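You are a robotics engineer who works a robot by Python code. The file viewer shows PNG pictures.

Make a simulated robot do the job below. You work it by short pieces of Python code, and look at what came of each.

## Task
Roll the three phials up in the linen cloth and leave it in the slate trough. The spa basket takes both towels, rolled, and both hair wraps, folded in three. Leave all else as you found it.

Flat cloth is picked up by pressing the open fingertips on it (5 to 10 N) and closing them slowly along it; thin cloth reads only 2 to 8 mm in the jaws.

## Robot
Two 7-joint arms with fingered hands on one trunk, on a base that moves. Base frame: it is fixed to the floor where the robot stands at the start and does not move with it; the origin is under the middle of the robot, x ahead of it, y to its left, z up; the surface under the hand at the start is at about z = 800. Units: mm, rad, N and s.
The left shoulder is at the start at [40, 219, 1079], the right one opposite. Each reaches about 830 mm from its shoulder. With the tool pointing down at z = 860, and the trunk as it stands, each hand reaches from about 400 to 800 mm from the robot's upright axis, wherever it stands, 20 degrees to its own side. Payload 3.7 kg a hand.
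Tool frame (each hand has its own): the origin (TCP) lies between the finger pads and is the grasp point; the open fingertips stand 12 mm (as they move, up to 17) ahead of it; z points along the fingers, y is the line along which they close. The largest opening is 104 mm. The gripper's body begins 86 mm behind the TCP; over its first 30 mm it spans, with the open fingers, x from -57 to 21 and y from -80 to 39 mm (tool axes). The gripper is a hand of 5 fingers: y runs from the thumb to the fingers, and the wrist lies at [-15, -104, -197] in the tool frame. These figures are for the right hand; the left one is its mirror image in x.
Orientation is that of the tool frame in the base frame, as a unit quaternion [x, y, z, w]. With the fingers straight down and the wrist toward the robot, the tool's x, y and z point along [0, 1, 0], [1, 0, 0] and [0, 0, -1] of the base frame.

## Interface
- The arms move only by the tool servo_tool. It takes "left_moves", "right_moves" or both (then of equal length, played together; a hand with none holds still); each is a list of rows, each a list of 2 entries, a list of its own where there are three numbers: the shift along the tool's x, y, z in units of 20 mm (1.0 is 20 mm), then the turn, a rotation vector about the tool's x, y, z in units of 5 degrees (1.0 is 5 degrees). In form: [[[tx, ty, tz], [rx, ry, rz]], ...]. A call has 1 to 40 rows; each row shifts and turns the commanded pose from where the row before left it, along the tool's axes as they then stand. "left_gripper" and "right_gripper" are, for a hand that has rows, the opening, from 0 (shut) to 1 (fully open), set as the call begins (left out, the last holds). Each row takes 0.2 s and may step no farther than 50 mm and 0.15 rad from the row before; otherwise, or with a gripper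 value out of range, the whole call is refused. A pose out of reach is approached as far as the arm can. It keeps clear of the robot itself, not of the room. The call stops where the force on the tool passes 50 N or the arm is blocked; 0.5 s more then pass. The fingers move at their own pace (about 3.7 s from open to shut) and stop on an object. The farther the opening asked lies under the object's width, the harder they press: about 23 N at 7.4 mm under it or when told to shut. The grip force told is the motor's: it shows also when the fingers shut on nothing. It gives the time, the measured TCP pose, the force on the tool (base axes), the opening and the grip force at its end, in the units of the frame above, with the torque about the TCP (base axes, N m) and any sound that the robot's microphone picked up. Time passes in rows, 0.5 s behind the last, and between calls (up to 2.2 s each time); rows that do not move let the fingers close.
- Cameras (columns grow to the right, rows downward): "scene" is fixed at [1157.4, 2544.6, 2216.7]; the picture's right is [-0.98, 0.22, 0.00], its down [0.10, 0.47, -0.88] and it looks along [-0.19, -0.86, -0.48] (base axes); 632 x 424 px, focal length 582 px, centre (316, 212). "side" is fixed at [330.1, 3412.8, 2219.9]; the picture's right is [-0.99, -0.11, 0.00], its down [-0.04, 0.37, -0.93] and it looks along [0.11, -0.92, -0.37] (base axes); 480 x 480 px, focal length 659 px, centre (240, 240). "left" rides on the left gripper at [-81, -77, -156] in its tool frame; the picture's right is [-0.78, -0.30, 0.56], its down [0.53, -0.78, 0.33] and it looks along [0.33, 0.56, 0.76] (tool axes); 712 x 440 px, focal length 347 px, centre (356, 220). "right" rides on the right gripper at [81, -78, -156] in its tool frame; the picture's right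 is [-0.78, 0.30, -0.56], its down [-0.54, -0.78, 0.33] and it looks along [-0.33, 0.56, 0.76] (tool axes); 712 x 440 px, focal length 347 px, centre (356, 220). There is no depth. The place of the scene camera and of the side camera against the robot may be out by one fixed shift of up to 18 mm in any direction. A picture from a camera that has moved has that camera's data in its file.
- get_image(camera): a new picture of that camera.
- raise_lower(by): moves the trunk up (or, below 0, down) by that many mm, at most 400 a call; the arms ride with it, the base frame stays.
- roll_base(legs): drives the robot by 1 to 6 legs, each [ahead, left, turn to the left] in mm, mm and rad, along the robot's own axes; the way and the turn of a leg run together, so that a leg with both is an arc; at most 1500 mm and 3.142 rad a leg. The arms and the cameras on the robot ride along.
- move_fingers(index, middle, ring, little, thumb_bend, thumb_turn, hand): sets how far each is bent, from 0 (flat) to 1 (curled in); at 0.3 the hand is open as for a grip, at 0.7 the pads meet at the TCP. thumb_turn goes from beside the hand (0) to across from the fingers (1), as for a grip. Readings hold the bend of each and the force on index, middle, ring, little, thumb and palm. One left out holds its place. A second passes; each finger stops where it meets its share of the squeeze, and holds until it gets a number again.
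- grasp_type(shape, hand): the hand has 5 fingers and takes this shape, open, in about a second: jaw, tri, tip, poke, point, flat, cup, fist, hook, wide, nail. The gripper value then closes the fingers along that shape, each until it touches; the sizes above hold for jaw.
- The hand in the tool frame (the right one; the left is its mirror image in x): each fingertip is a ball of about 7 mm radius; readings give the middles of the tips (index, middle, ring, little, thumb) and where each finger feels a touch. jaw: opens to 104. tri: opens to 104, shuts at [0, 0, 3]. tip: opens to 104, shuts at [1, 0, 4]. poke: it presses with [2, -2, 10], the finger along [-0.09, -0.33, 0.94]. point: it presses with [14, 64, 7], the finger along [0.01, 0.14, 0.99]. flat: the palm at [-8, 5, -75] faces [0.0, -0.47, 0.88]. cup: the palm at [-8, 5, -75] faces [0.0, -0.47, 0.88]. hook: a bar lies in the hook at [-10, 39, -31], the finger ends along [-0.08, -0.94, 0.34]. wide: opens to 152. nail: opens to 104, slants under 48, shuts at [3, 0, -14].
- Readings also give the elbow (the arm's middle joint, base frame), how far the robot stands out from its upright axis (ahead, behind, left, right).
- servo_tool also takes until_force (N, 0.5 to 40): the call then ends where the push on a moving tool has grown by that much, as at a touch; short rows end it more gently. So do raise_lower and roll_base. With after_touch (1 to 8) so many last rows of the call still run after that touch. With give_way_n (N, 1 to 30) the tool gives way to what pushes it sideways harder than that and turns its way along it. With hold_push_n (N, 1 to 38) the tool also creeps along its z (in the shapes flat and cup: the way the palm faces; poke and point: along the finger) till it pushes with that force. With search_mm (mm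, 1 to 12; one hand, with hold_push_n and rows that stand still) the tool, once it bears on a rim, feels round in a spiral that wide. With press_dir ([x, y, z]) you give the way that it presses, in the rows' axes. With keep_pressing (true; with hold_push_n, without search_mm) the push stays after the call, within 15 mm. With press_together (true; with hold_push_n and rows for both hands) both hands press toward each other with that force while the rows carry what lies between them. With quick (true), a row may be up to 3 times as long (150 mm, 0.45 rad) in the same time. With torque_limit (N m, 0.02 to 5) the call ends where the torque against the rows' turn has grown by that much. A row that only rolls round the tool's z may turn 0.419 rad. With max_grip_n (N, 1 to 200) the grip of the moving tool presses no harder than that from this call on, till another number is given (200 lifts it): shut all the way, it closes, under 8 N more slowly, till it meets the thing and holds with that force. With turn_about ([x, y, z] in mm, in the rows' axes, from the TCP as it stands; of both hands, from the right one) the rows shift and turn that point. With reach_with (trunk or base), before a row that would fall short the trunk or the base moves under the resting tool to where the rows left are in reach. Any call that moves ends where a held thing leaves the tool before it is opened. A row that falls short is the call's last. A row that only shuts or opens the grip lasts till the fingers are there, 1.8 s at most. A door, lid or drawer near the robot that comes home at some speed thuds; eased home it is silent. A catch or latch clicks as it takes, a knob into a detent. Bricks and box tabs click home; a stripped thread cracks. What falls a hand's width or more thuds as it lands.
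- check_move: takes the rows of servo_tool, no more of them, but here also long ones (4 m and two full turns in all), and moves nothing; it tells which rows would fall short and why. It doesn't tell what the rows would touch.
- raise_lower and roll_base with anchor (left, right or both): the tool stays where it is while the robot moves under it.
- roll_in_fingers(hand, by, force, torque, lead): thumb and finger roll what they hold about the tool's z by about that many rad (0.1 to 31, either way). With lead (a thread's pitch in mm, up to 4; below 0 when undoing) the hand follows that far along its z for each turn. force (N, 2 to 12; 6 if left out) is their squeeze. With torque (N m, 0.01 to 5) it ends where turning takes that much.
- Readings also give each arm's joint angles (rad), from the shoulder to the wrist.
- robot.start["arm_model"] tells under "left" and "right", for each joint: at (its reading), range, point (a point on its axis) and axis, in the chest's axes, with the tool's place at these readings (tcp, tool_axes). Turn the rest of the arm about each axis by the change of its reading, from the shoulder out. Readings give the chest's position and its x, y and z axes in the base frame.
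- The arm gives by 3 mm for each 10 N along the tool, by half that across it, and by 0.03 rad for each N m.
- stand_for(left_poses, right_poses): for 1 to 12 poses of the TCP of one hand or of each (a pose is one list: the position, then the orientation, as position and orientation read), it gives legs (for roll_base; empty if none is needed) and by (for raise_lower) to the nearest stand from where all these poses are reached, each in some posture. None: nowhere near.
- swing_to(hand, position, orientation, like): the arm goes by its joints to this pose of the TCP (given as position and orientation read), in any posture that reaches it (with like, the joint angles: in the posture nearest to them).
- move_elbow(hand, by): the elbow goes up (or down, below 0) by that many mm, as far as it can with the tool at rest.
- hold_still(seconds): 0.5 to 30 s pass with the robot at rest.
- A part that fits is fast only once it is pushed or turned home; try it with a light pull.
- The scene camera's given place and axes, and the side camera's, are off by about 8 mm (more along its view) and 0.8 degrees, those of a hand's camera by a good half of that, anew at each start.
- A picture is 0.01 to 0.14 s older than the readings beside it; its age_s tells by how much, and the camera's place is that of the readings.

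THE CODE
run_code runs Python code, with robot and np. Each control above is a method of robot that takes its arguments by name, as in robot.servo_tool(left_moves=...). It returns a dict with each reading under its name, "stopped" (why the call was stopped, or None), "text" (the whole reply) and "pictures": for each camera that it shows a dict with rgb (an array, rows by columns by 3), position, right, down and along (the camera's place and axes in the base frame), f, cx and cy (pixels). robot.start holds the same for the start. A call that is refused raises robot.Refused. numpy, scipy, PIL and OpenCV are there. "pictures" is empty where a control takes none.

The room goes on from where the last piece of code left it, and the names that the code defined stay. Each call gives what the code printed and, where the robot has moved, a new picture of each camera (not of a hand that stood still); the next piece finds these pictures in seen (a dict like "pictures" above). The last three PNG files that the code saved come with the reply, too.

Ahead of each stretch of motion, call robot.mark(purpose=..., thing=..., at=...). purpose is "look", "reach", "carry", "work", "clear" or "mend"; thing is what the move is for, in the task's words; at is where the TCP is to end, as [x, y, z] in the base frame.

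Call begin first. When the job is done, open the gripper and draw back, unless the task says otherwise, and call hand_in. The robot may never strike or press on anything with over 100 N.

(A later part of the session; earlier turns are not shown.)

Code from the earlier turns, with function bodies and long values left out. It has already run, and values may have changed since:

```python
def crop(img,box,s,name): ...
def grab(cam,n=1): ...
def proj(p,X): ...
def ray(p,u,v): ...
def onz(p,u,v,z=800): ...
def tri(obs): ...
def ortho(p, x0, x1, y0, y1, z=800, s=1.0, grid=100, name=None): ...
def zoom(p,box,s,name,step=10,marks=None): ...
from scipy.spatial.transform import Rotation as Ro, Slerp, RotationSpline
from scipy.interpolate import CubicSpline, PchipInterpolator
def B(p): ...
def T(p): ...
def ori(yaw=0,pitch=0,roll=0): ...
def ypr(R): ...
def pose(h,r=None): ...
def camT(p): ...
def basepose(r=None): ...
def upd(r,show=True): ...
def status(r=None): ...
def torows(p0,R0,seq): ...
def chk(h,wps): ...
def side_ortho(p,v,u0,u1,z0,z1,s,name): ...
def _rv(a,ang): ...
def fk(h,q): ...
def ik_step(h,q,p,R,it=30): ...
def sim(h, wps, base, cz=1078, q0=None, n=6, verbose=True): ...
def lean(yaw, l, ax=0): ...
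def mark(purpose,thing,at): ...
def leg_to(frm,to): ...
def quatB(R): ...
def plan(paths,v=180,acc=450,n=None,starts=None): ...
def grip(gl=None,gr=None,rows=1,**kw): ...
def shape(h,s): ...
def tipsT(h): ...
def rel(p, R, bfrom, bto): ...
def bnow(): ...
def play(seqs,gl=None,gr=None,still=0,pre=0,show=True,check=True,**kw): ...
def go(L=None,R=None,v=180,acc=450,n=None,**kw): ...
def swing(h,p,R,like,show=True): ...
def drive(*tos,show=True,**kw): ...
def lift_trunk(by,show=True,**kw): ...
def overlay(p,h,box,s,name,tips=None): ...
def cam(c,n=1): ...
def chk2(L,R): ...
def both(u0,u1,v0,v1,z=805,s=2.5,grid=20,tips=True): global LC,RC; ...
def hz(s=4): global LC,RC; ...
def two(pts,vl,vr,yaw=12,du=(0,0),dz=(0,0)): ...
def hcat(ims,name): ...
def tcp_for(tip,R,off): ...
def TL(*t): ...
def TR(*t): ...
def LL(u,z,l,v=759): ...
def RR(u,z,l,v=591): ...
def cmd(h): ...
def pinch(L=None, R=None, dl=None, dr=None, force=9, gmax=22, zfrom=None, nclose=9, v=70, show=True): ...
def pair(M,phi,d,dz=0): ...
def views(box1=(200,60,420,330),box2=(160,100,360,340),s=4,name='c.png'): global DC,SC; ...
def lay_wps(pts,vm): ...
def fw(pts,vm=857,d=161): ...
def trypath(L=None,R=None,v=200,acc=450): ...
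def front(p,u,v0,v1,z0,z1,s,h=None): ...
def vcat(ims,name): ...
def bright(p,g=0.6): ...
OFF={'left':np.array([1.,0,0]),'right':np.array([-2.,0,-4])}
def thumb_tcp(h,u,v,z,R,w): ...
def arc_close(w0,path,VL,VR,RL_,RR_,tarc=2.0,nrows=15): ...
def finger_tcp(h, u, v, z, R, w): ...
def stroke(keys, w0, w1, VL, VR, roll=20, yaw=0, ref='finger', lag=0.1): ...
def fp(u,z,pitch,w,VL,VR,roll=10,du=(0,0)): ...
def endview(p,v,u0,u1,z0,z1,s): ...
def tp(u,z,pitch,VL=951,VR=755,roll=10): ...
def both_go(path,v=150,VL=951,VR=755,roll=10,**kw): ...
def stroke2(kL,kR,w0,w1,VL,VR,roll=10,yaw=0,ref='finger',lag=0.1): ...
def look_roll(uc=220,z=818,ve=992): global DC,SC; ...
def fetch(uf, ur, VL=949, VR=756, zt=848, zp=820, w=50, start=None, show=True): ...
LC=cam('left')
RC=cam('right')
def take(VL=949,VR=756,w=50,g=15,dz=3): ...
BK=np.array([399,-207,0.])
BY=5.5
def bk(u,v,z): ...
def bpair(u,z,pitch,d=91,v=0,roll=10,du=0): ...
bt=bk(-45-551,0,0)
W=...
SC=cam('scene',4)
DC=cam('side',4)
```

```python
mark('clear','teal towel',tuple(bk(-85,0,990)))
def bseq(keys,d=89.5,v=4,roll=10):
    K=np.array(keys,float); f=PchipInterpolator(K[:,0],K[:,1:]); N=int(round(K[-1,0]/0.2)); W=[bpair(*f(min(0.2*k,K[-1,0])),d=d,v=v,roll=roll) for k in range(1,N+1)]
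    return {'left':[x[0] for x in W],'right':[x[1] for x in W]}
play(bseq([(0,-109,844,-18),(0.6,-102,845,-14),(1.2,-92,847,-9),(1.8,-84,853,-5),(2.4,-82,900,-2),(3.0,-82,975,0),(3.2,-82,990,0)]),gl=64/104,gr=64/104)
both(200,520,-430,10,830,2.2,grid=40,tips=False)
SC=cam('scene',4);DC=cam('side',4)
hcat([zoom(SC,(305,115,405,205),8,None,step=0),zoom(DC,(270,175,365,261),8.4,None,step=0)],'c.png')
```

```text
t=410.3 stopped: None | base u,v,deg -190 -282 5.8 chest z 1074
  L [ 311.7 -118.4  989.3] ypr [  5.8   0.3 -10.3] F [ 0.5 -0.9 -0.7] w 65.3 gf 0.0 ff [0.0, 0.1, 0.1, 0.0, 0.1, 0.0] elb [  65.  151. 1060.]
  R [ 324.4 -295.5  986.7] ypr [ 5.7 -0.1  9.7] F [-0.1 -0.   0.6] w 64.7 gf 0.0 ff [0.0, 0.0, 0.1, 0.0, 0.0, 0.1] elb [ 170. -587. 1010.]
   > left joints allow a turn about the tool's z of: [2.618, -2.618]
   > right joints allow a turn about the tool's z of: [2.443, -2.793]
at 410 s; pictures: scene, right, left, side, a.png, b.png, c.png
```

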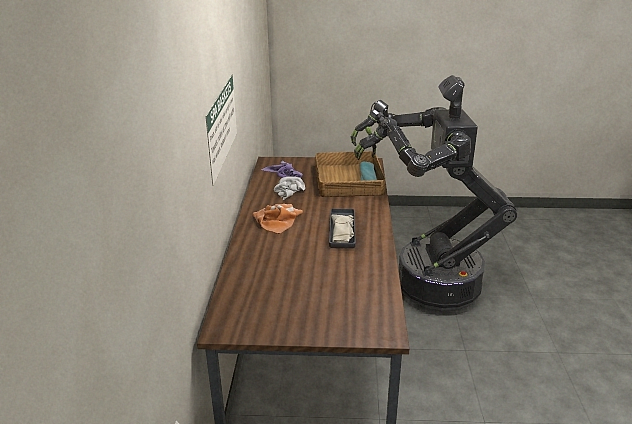

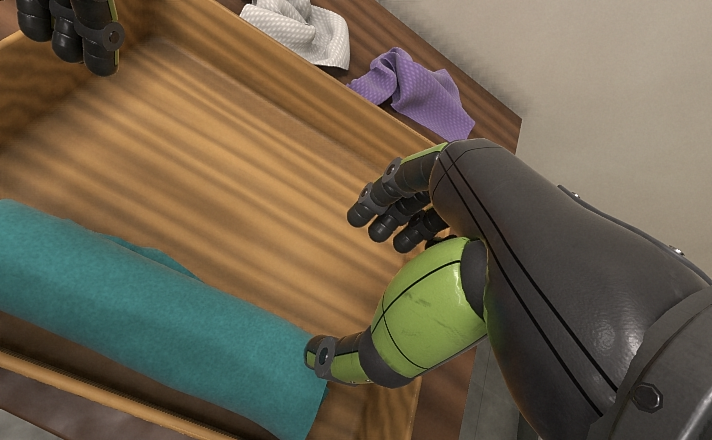

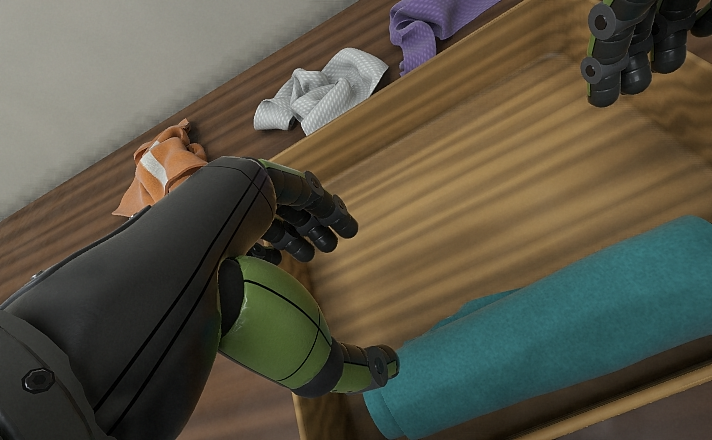

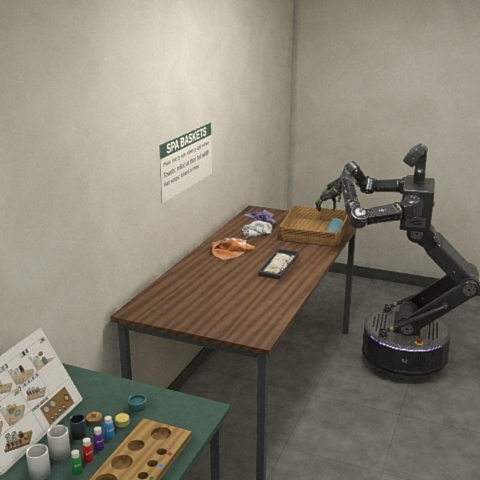

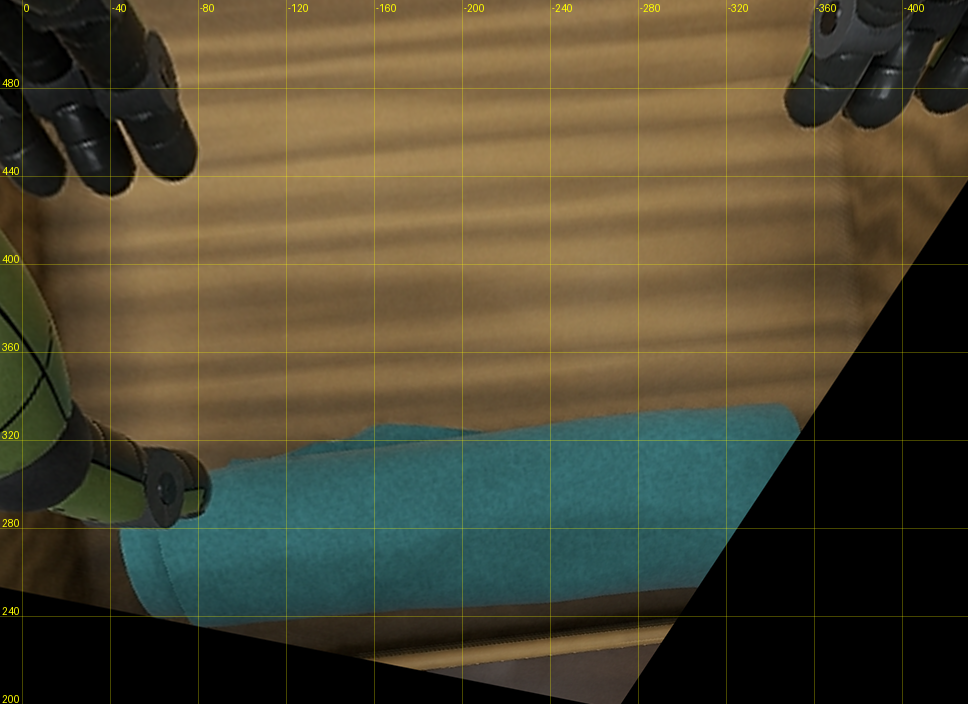

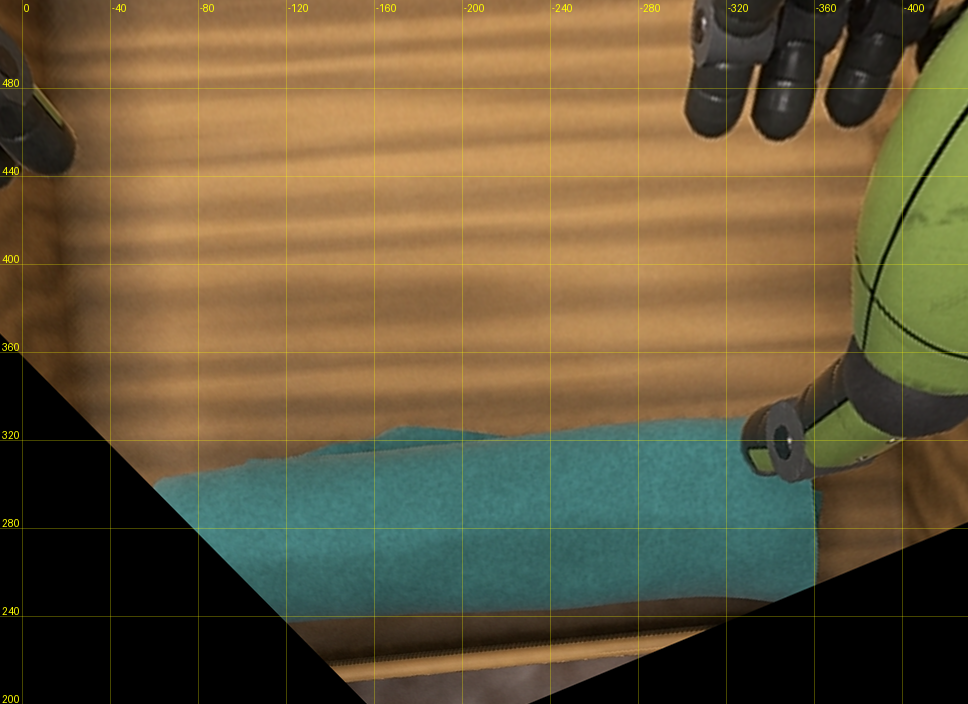

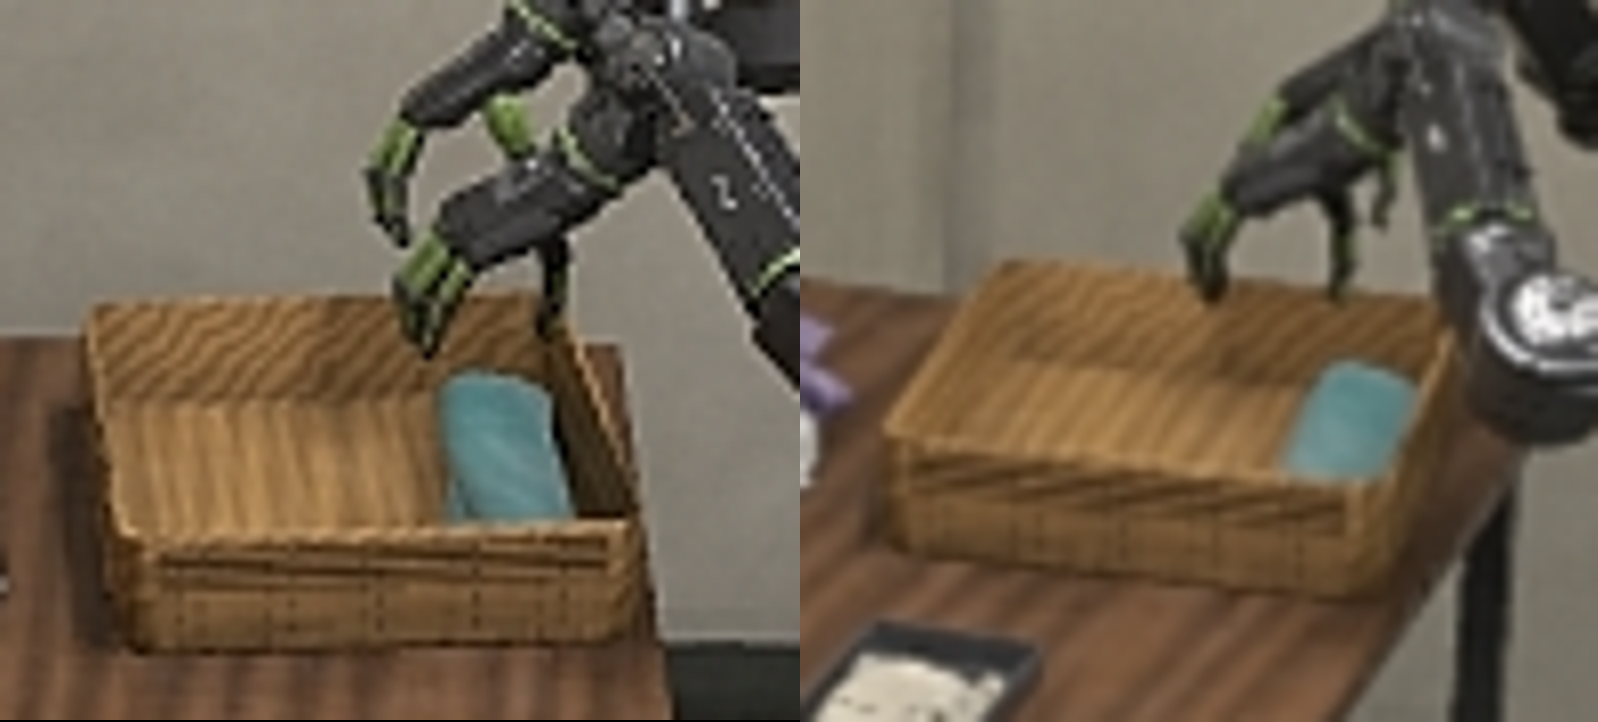

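```python
SC=cam('scene',10);DC=cam('side',10)
hcat([zoom(SC,(248,196,310,240),13,None,step=0),zoom(DC,(205,228,263,269),14,None,step=0)],'a.png')
hcat([ortho(SC,600,950,130,460,808,2.2,grid=50),ortho(DC,600,950,130,460,808,2.2,grid=50)],'b.png')
zoom(LC,(95,105,225,230),7,'c.png',step=0)
```

```text
at 410 s; pictures: a.png, b.png, c.png
```

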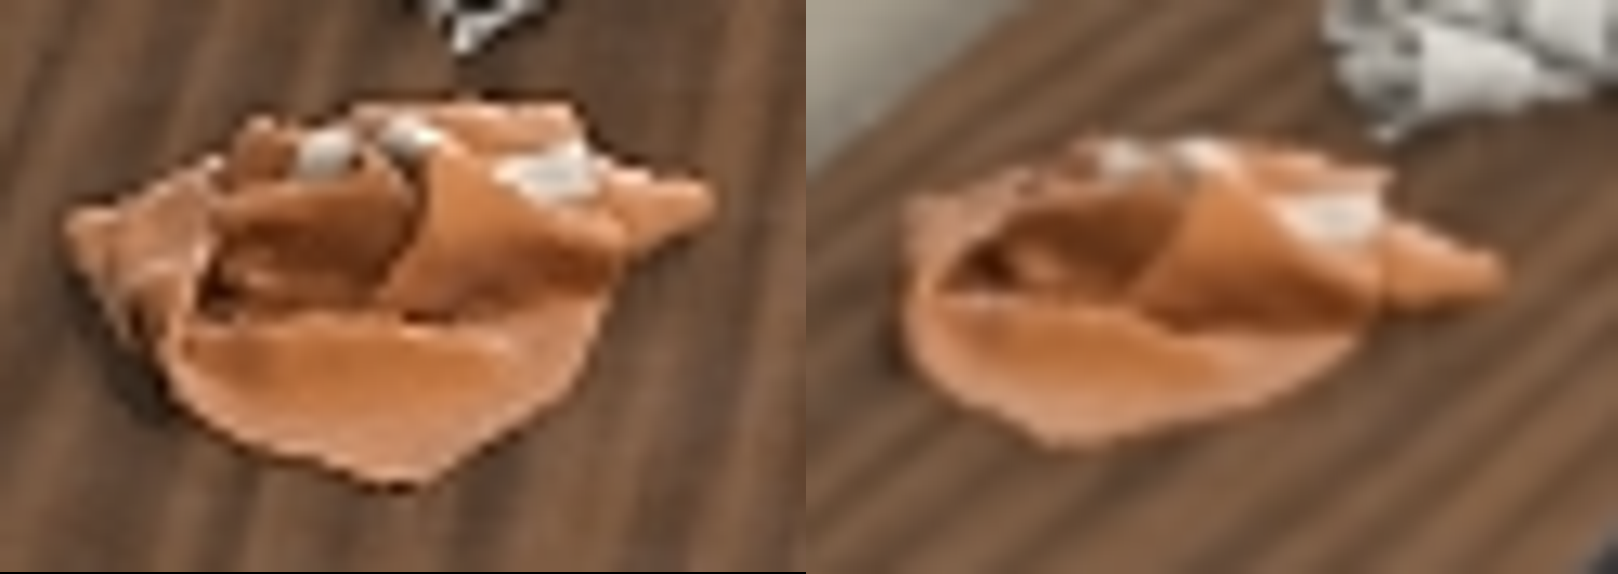

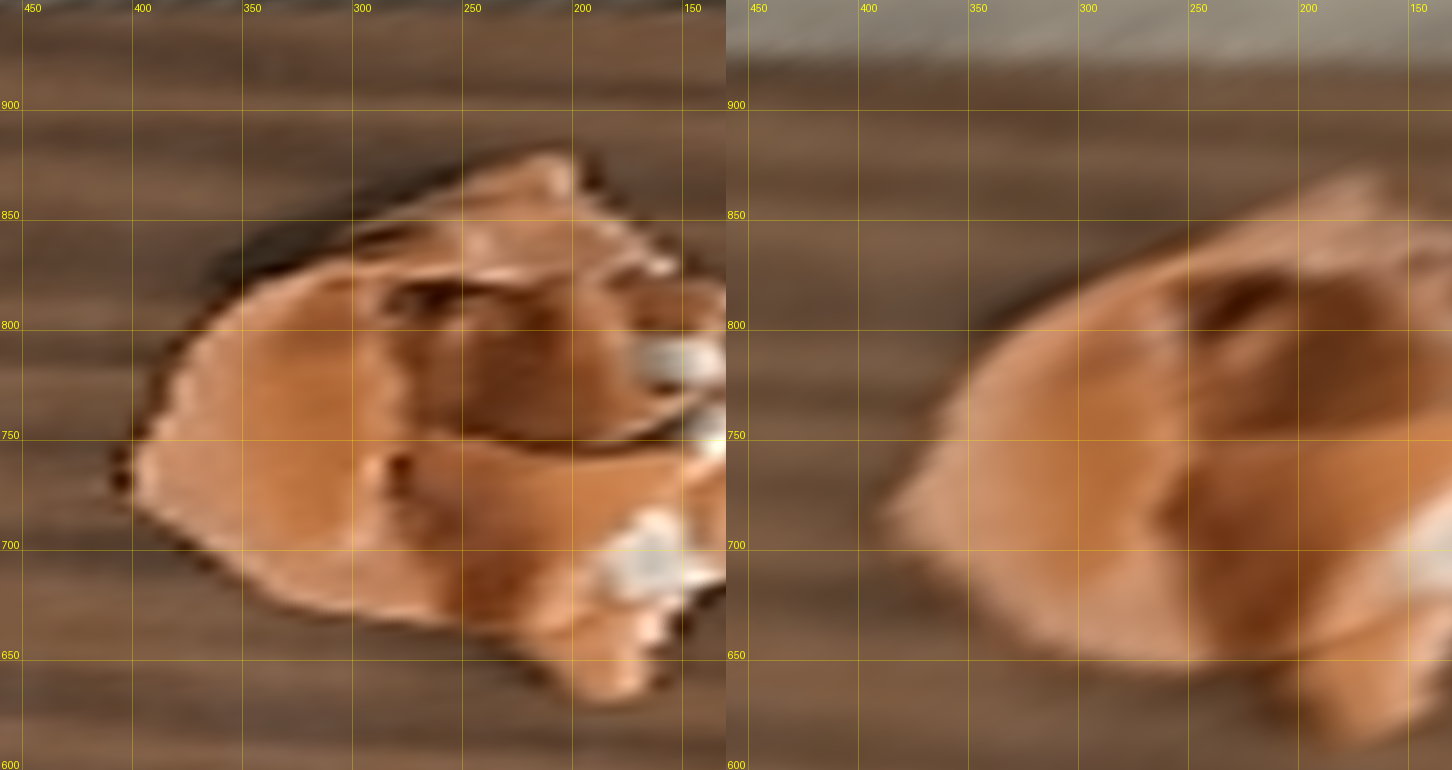

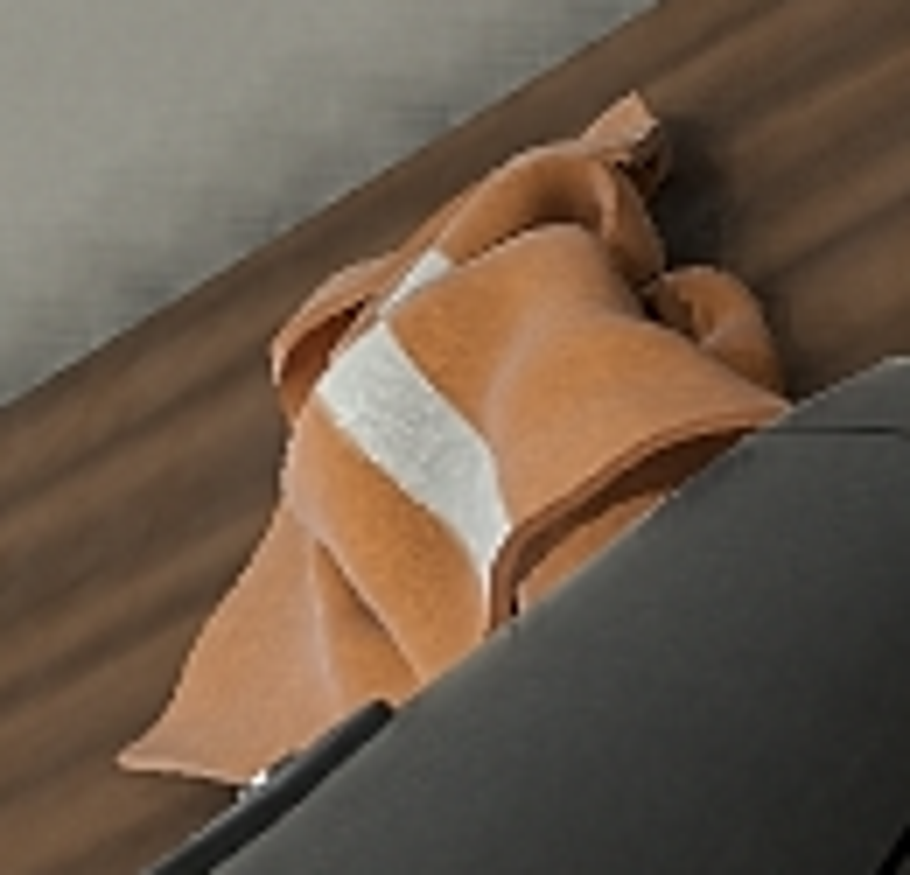

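```python
mark('reach','orange towel',(660,300,980))
drive((30,290,0))
go(L=[((650,420,985),ori(0,-8,-10))],R=[((650,170,985),ori(0,-8,10))],v=220,gl=45/104,gr=45/104)
LC=cam('left',3);RC=cam('right',3)
both(590,950,100,460,820,2.6,grid=40,tips=False)
```

```text
t=414.1 stopped: None | base u,v,deg 37 298 0.5 chest z 1074
  L [553.6 412.3 989.1] ypr [  0.2   0.8 -10.3] F [ 0.1 -1.2 -0.5] w 65.3 gf 0.2 ff [0.0, 0.1, 0.1, 0.0, 0.1, 0.1] elb [ 333.  704. 1059.]
  R [548.4 234.3 986.4] ypr [ 0.1 -0.1  9.6] F [ 0.2 -0.   0.8] w 64.7 gf 0.2 ff [0.1, 0.1, 0.0, 0.0, 0.0, 0.0] elb [ 365.  -41. 1010.]
t=415.8 stopped: None | base u,v,deg 37 299 0.5 chest z 1074
  L [649.5 419.3 986.6] ypr [ -0.2  -7.3 -10.2] F [-0.  -1.  -0.3] w 45.9 gf 0.1 ff [0.1, 0.0, 0.0, 0.0, 0.0, 0.1] elb [ 366.  648. 1073.]
  R [649.3 169.3 985.4] ypr [ 0.1 -8.1  9.8] F [0.1 0.  0.9] w 45.2 gf 0.0 ff [0.1, 0.1, 0.0, 0.0, 0.0, 0.0] elb [ 373.  -33. 1037.]
   > left joints allow a turn about the tool's z of: [1.396, -1.396]
   > right joints allow a turn about the tool's z of: [1.396, -1.396]
at 416 s; pictures: scene, right, left, side, a.png, b.png
```

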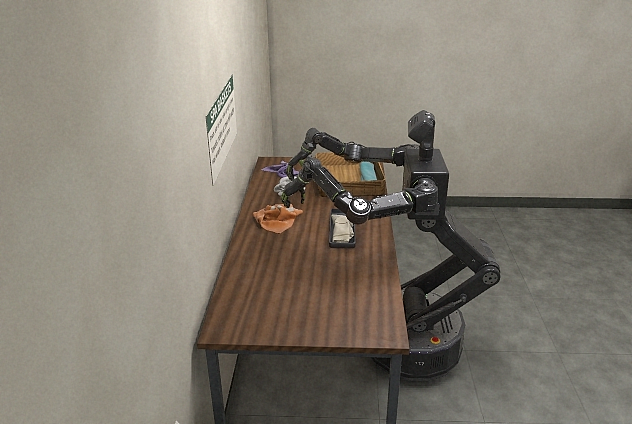

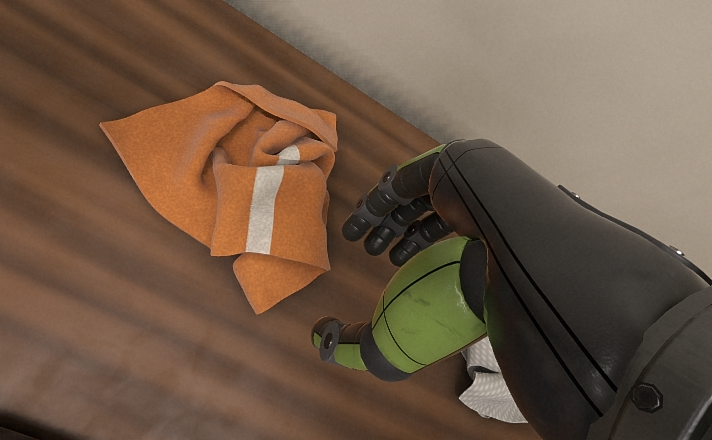

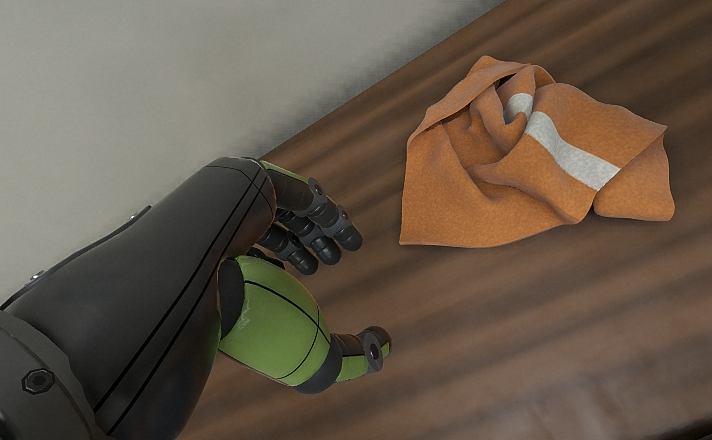

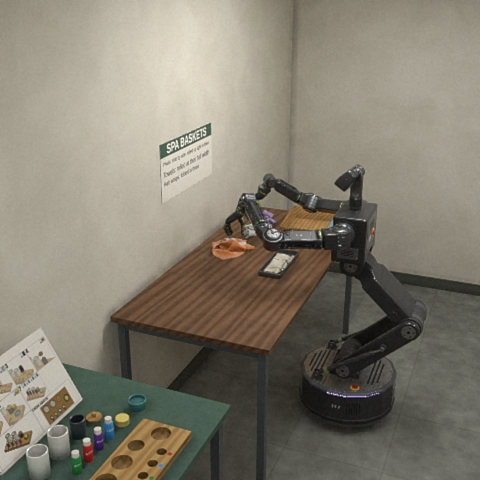

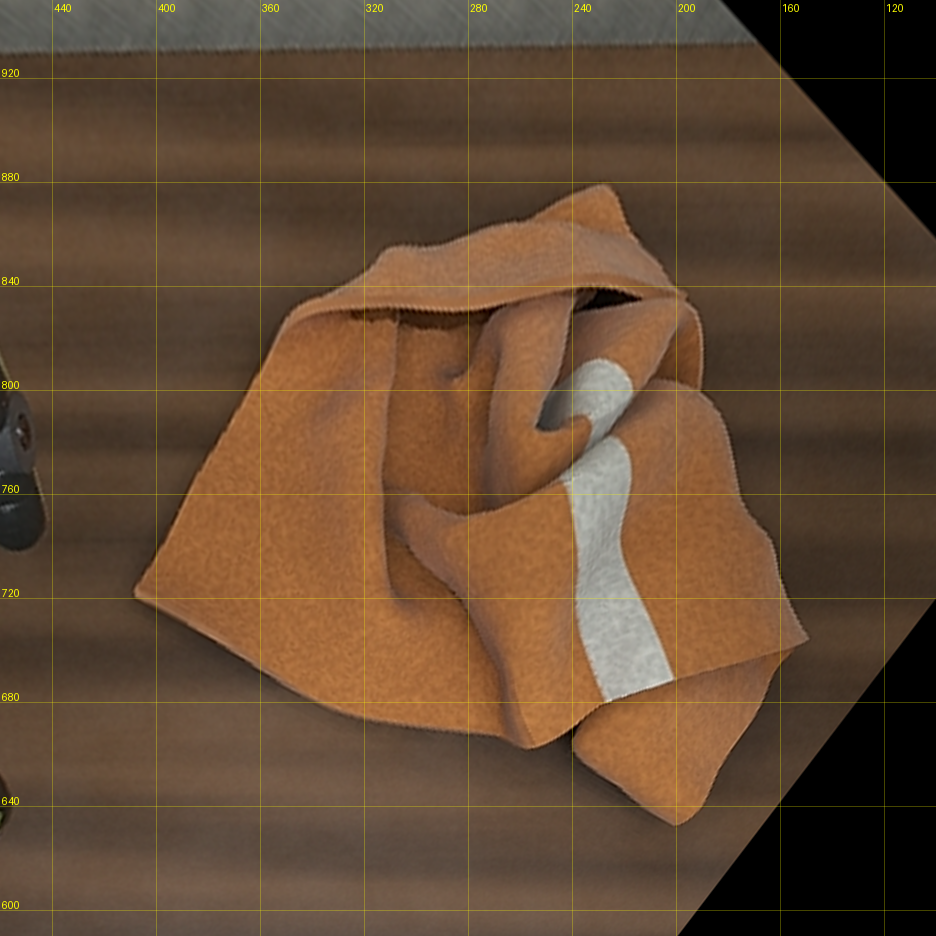

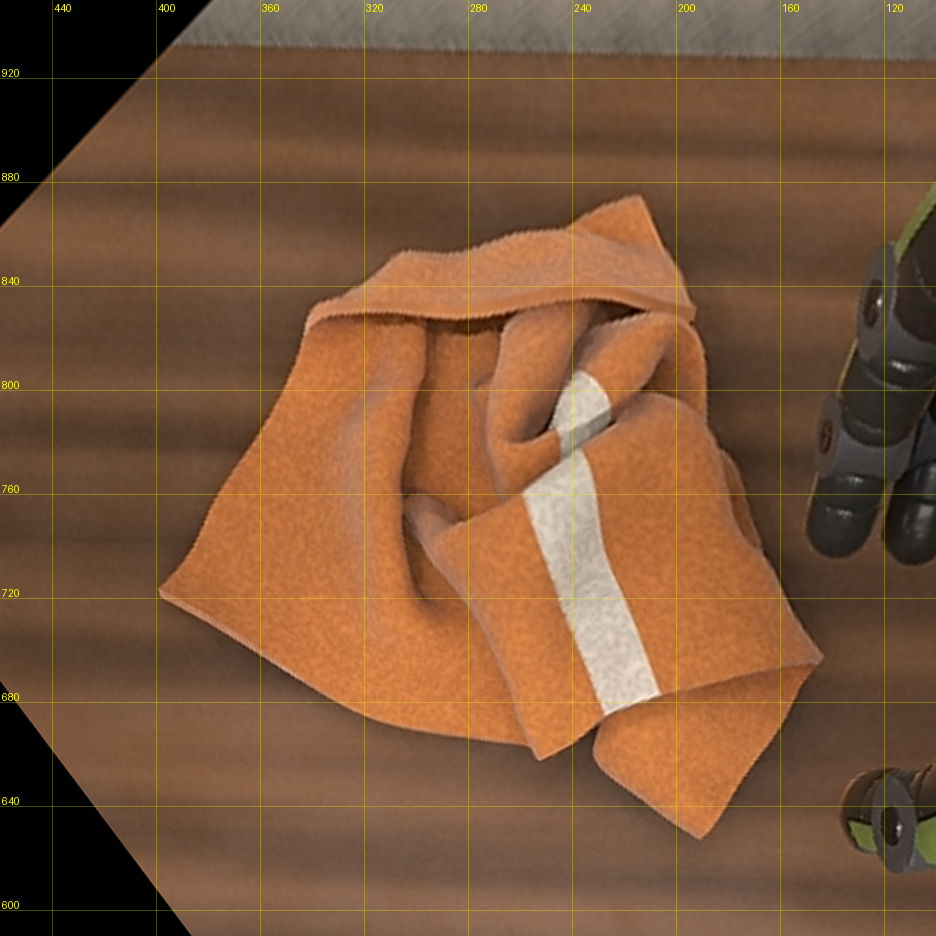

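```python
zoom(LC,(395,45,575,165),7,'a.png',step=10);zoom(RC,(200,70,360,190),7,'b.png',step=10)
```

```text
at 416 s; pictures: a.png, b.png
```

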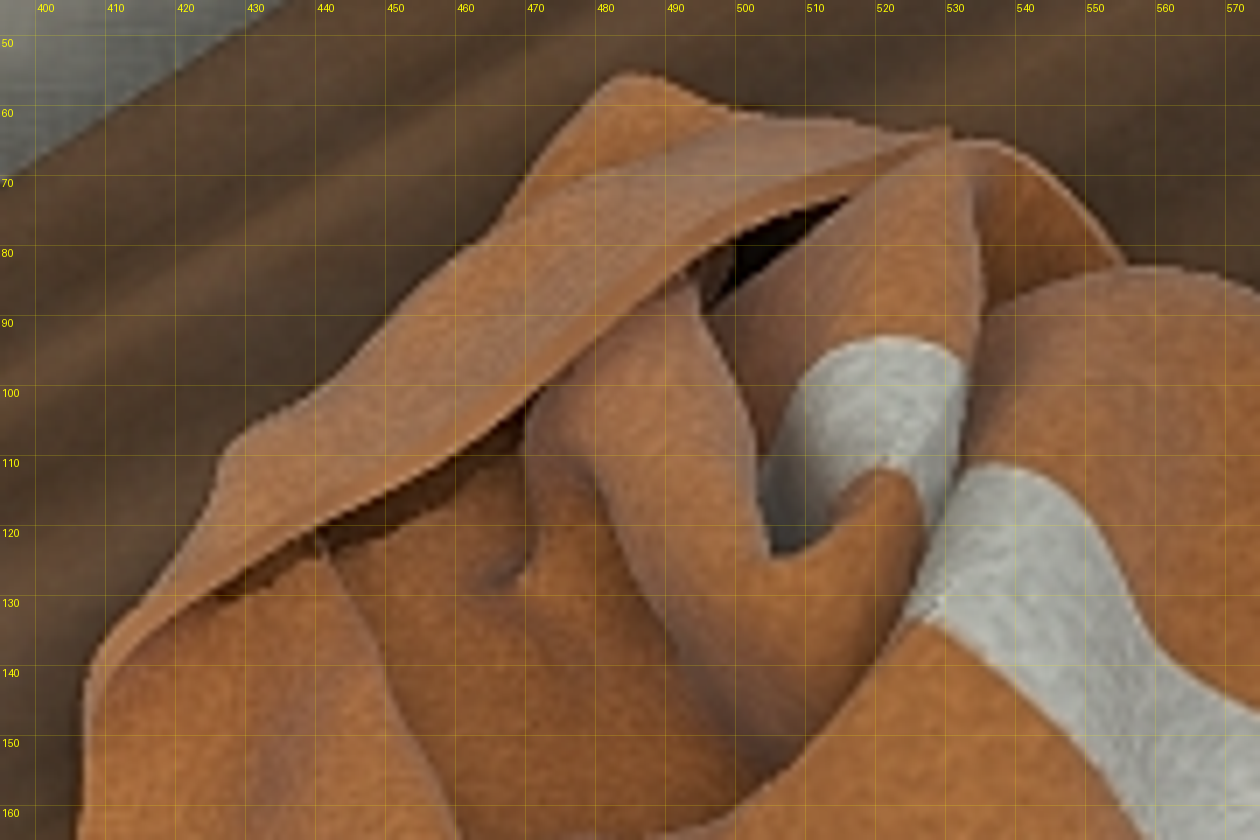

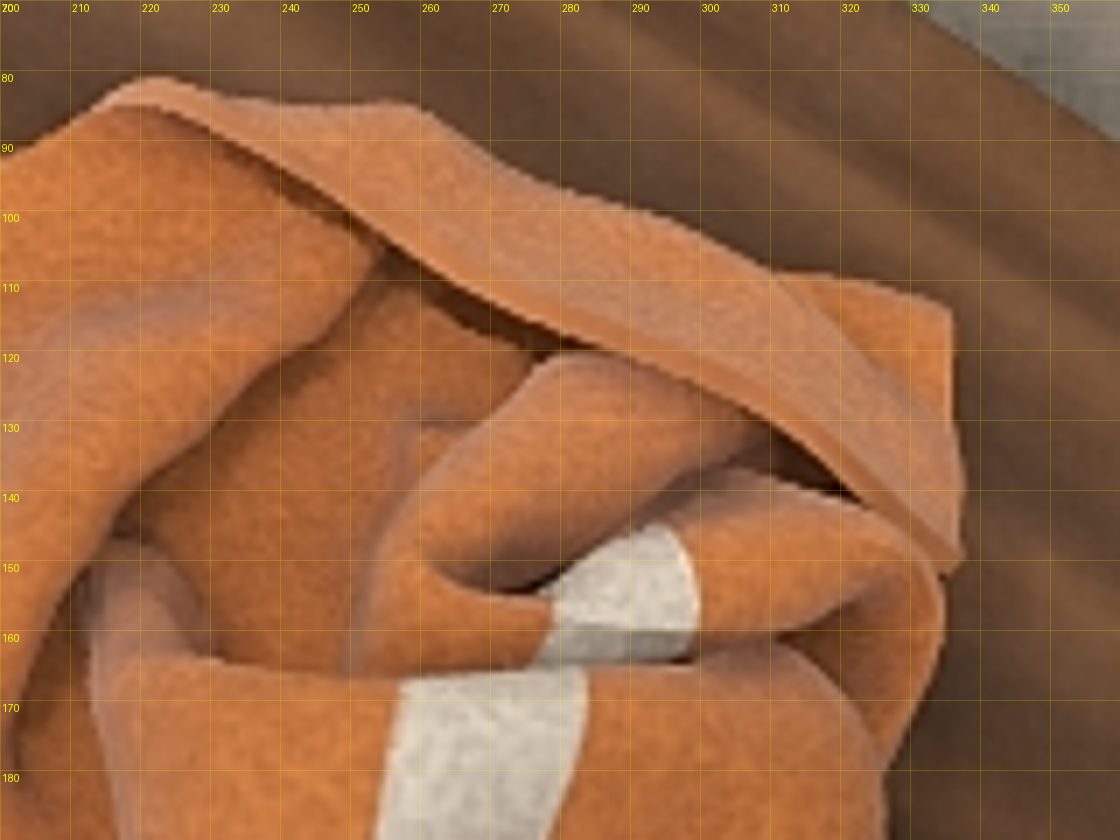

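```python
for n,l,r in[('A',(399.5,243.5),(99.5,123.5)),('B',(530.5,63),(337.5,149)),('hood start',(409,139),(218,83)),('far tip',(484,55.5),(335,113)),('ridge under hood',(494,85),(309,131)),('stripe top',(521,93),(293,145)),('stripe end',(599,191),(245,252)),('right pt',(668,126),(331,269)),('near pt',(673,221),(256,315))]:
    X,e=tri([(LC,*l),(RC,*r)]); print(n,X.round(1),np.round(e,1))
print(onz(LC,399.5,243.5,806),onz(RC,99.5,123.5,806))
```

```text
A [730.8 411.  797.1] [0. 0.]
B [839.9 192.3 812.4] [2.1 2.1]
hood start [837.2 345.4 808.1] [1.5 1.5]
far tip [901.  215.1 791.5] [1.3 1.3]
ridge under hood [846.3 232.3 803.8] [1.2 1.2]
stripe top [786.3 237.3 854.7] [1.4 1.4]
stripe end [676.2 227.7 823.1] [2.5 2.5]
right pt [705.7 139.7 805.6] [3.3 3.3]
near pt [630.4 189.8 802.9] [2.2 2.2]
[727.4 409.9 806. ] [727.4 406.3 806. ]
at 416 s; pictures: none, as the robot has not moved
```

```python
for base in[(70,280,0),(70,240,8)]:
    print(base)
    sim('left',[((725,383,900),ori(15,-1.5,0)),((725,383,815),ori(15,-1.5,0))],base,cz=1074)
    for y,p in[(20,35),(40,35),(30,50)]:
        print(y,p); sim('right',[((790,160,880),ori(y,p,10)),((842,203,822),ori(y,p,10))],base,cz=1074)
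```

```text
(70, 280, 0)
  err 0 0.00 q [ 1.52  0.31 -1.38  1.16  0.9  -1.42  1.11] margin 0.59 j6 elbow [ 417.  575. 1062.] wrist [ 625.  372. 1100.]
  err 0 0.00 q [ 1.4   0.31 -1.46  1.15  0.83 -1.28  1.18] margin 0.71 j2 elbow [ 413.  574. 1024.] wrist [ 625.  372. 1015.]
20 35
  err 0 0.00 q [ 1.02  0.49 -0.87  1.22  0.96 -0.49  0.15] margin 0.89 j2 elbow [360. -77. 935.] wrist [623.  47. 977.]
  err 0 0.00 q [ 1.11  0.22 -0.94  0.69  1.41 -0.3  -0.4 ] margin 0.62 j2 elbow [395.   7. 946.] wrist [675.  90. 919.]
40 35
  err 0 0.00 q [ 1.06  0.34 -0.57  0.83  1.63 -0.83 -0.86] margin 0.74 j2 elbow [382. -36. 942.] wrist [672.  -3. 977.]
  err 44 0.04 q [ 1.15  0.07 -0.46  0.35  1.69 -0.81 -1.25] margin 0.32 j4 elbow [406.  45. 963.] wrist [696.  61. 916.]
30 50
  err 0 0.00 q [ 0.87  0.42 -0.62  1.08  1.86 -0.42 -1.  ] margin 0.82 j2 elbow [345. -59. 897.] wrist [629.  11. 923.]
  err 0 0.00 q [ 1.08  0.04 -0.23  0.3   1.99 -0.65 -1.73] margin 0.26 j4 elbow [398.  50. 943.] wrist [681.  54. 865.]
(70, 240, 8)
  err 0 0.00 q [ 1.52  0.17 -1.36  1.    0.92 -1.34  0.96] margin 0.57 j2 elbow [ 386.  538. 1063.] wrist [ 625.  372. 1100.]
  err 0 0.00 q [ 1.39  0.17 -1.43  0.98  0.85 -1.21  1.03] margin 0.57 j2 elbow [ 382.  537. 1022.] wrist [ 625.  372. 1015.]
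20 35
  err 0 0.00 q [ 0.94  0.63 -0.82  1.39  0.7  -0.53  0.46] margin 1.03 j2 elbow [ 384. -115.  928.] wrist [623.  47. 977.]
  err 0 0.00 q [ 1.04  0.4  -0.96  0.95  0.83 -0.3   0.28] margin 0.80 j2 elbow [415. -45. 932.] wrist [675.  90. 919.]
40 35
  err 0 0.00 q [ 0.96  0.53 -0.61  1.09  1.56 -0.72 -0.63] margin 0.93 j2 elbow [396. -89. 926.] wrist [672.  -3. 977.]
  err 0 0.00 q [ 1.13  0.21 -0.48  0.42  1.71 -0.73 -1.18] margin 0.39 j4 elbow [434.  10. 956.] wrist [724.  40. 919.]
30 50
  err 0 0.00 q [ 1.21  0.78 -1.47  1.28  1.33  0.17  0.14] margin 1.10 j3 elbow [ 392. -148.  991.] wrist [629.  11. 923.]
  err 0 0.00 q [ 1.25  0.45 -1.71  0.76  1.07  0.4   0.57] margin 0.73 j4 elbow [432. -52. 979.] wrist [681.  54. 865.]
at 416 s; pictures: none, as the robot has not moved
```

```python
mark('reach','orange towel',(736,373,815))
drive((66,250,6))
go(L=[((722,372,900),ori(10,-3,-4)),((736,374,850),ori(15,-1.5,0))],R=[((740,130,930),ori(18,20,10)),((785,150,880),ori(25,35,10))],v=200,gl=36/104,gr=36/104)
LC=cam('left',3);RC=cam('right',3)
zoom(RC,(200,80,460,330),4,'a.png',step=20)
hcat([ortho(RC,760,920,130,300,820,4,grid=20),ortho(LC,670,830,290,450,806,4,grid=20)],'b.png')
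```

```text
t=417.3 stopped: None | base u,v,deg 67 251 5.6 chest z 1074
  L [663.6 427.8 986.3] ypr [  5.4  -7.2 -10.2] F [ 0.3 -0.8 -0.3] w 45.9 gf 0.1 ff [0.0, 0.1, 0.1, 0.0, 0.1, 0.0] elb [ 359.  628. 1073.]
  R [687.3 179.1 985.3] ypr [ 5.7 -8.1  9.9] F [ 0.  -0.4  0.6] w 45.5 gf 0.0 ff [0.0, 0.1, 0.0, 0.0, 0.0, 0.1] elb [ 432.  -48. 1037.]
t=420.2 stopped: None | base u,v,deg 66 251 5.6 chest z 1074
  L [737.7 373.7 851. ] ypr [15.  -0.7 -0.2] F [ 0.2 -1.1 -0.3] w 36.0 gf 0.1 ff [0.1, 0.0, 0.1, 0.0, 0.0, 0.0] elb [ 392.  531. 1030.]
  R [784.4 151.4 880.1] ypr [25.9 34.6  9.6] F [ 0.3 -0.1  0.7] w 36.3 gf 0.1 ff [0.0, 0.1, 0.0, 0.0, 0.0, 0.0] elb [ 369. -105.  923.]
   > left joints allow a turn about the tool's z of: [1.222, -0.698]
   > right joints allow a turn about the tool's z of: [2.618, 0.0]
at 420 s; pictures: scene, right, left, side, a.png, b.png
```

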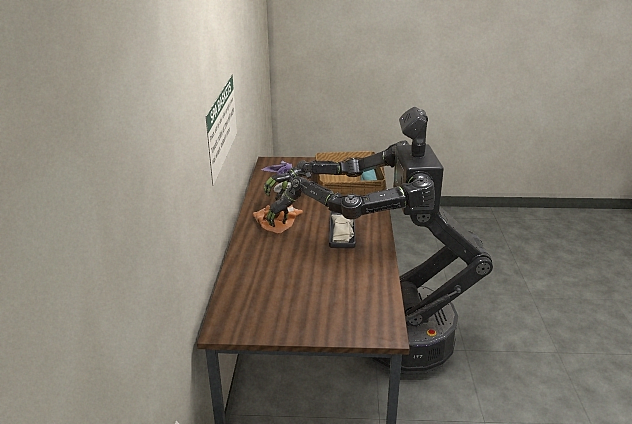

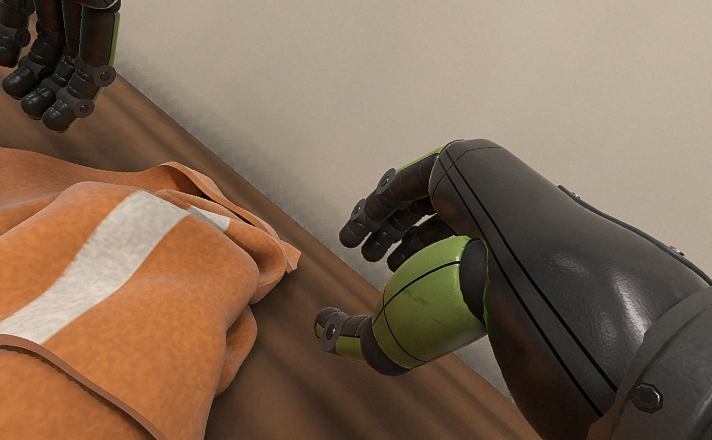

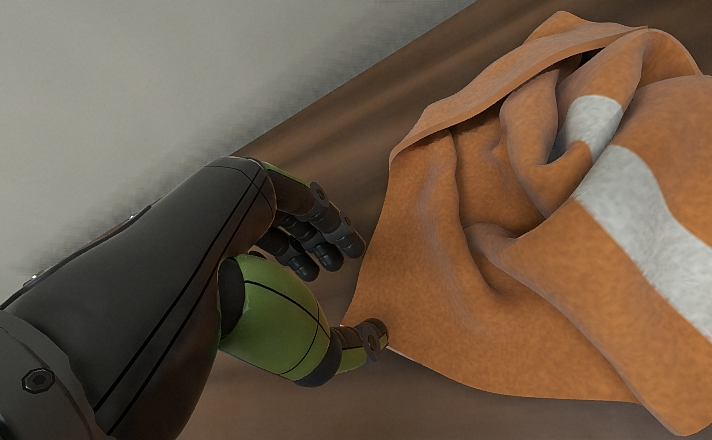

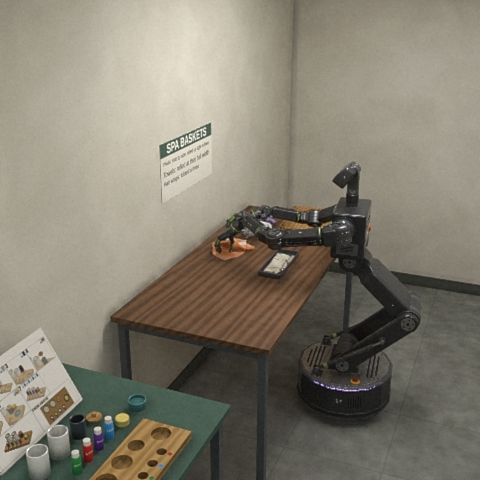

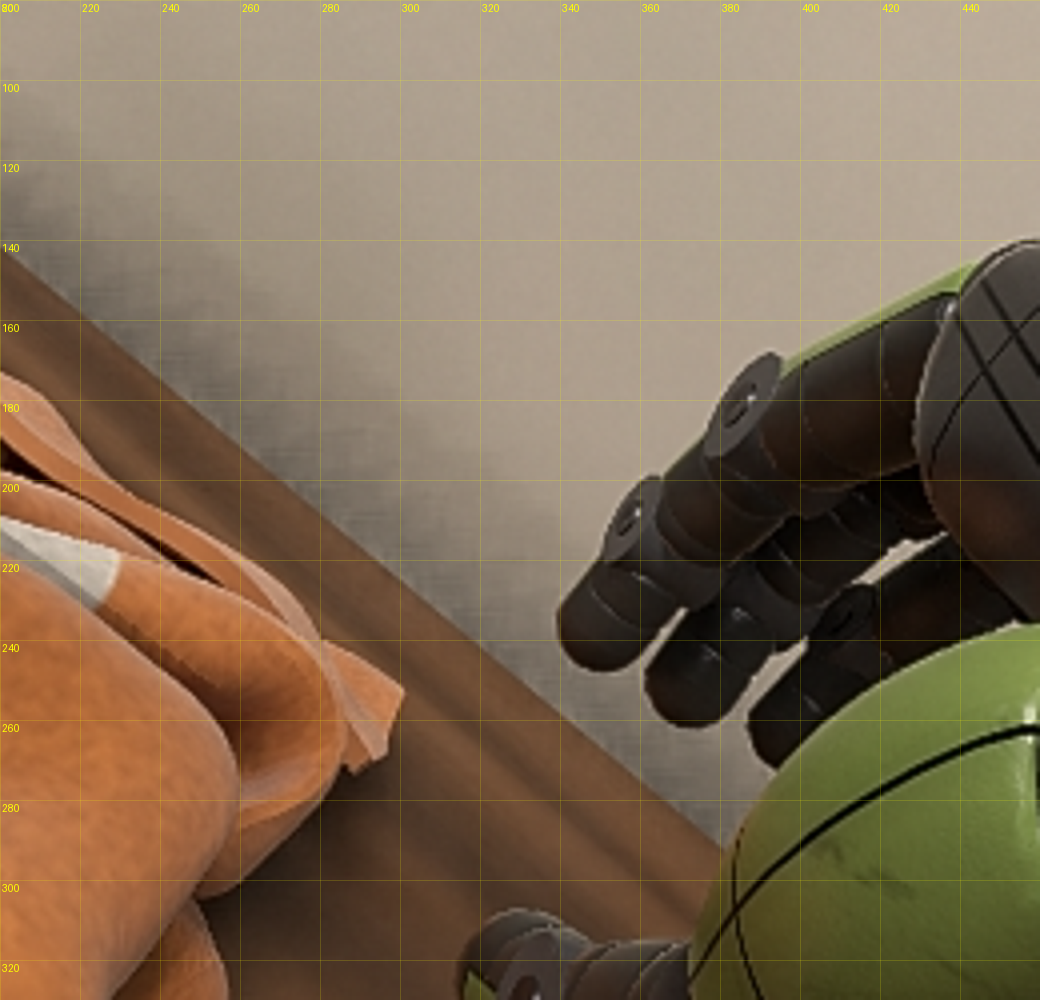

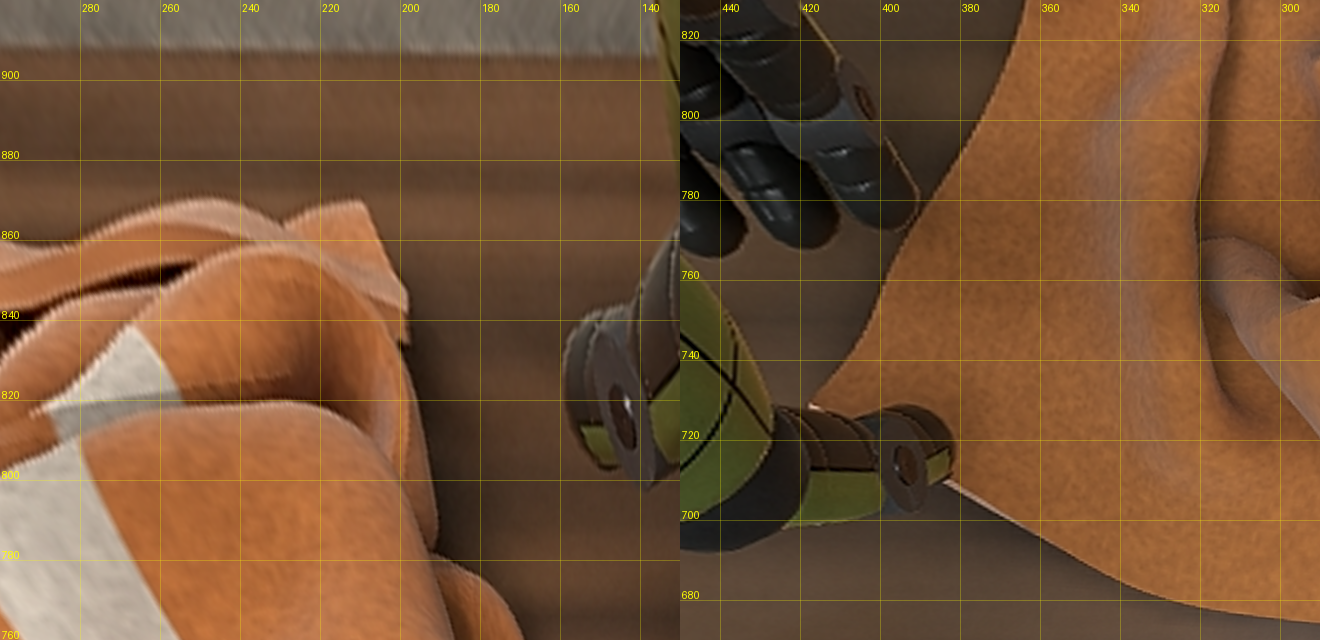

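```python
RA=ori(15,-1.5,0)
pinch(L=((738.5,382,820),RA),force=9,gmax=20)
hz(3)
```

```text
t=422.7 stopped: None | base u,v,deg 66 251 5.6 chest z 1074
  L [738.7 382.7 817.6] ypr [15.1 -0.3 -0.5] F [-1.2  0.2 10.2] w 35.6 gf 0.1 ff [0.0, 0.1, 0.0, 0.0, 0.0, 0.1] elb [ 388.  534. 1011.]
  R [783.6 151.6 880.4] ypr [25.9 34.6  9.7] F [ 0.2 -0.3  0.9] w 36.3 gf 0.0 ff [0.1, 0.0, 0.0, 0.0, 0.0, 0.0] elb [ 370. -105.  923.]
   > left joints allow a turn about the tool's z of: [1.047, -0.698]
t=426.3 stopped: None | base u,v,deg 66 251 5.6 chest z 1074
  L [739.5 381.9 816.4] ypr [14.9 -0.3 -0.5] F [ 0.6 -1.3  9.2] w 0.0 gf 20.1 ff [0.1, 0.1, 0.0, 0.0, 0.0, 0.0] elb [ 388.  533. 1011.]
  R [784.5 151.  880.2] ypr [25.8 34.6  9.7] F [ 0.3 -0.3  0.8] w 36.3 gf 0.1 ff [0.0, 0.0, 0.0, 0.0, 0.0, 0.0] elb [ 370. -105.  924.]
   > left joints allow a turn about the tool's z of: [1.047, -0.698]
left [[-6.0, -0.7, 3.5], [12.3, 0.5, 3.4], [26.3, -0.8, 0.2], [42.7, 2.3, -12.6], [3.3, 1.1, 0.2]]
at 426 s; pictures: scene, left, side, a.png, b.png
```

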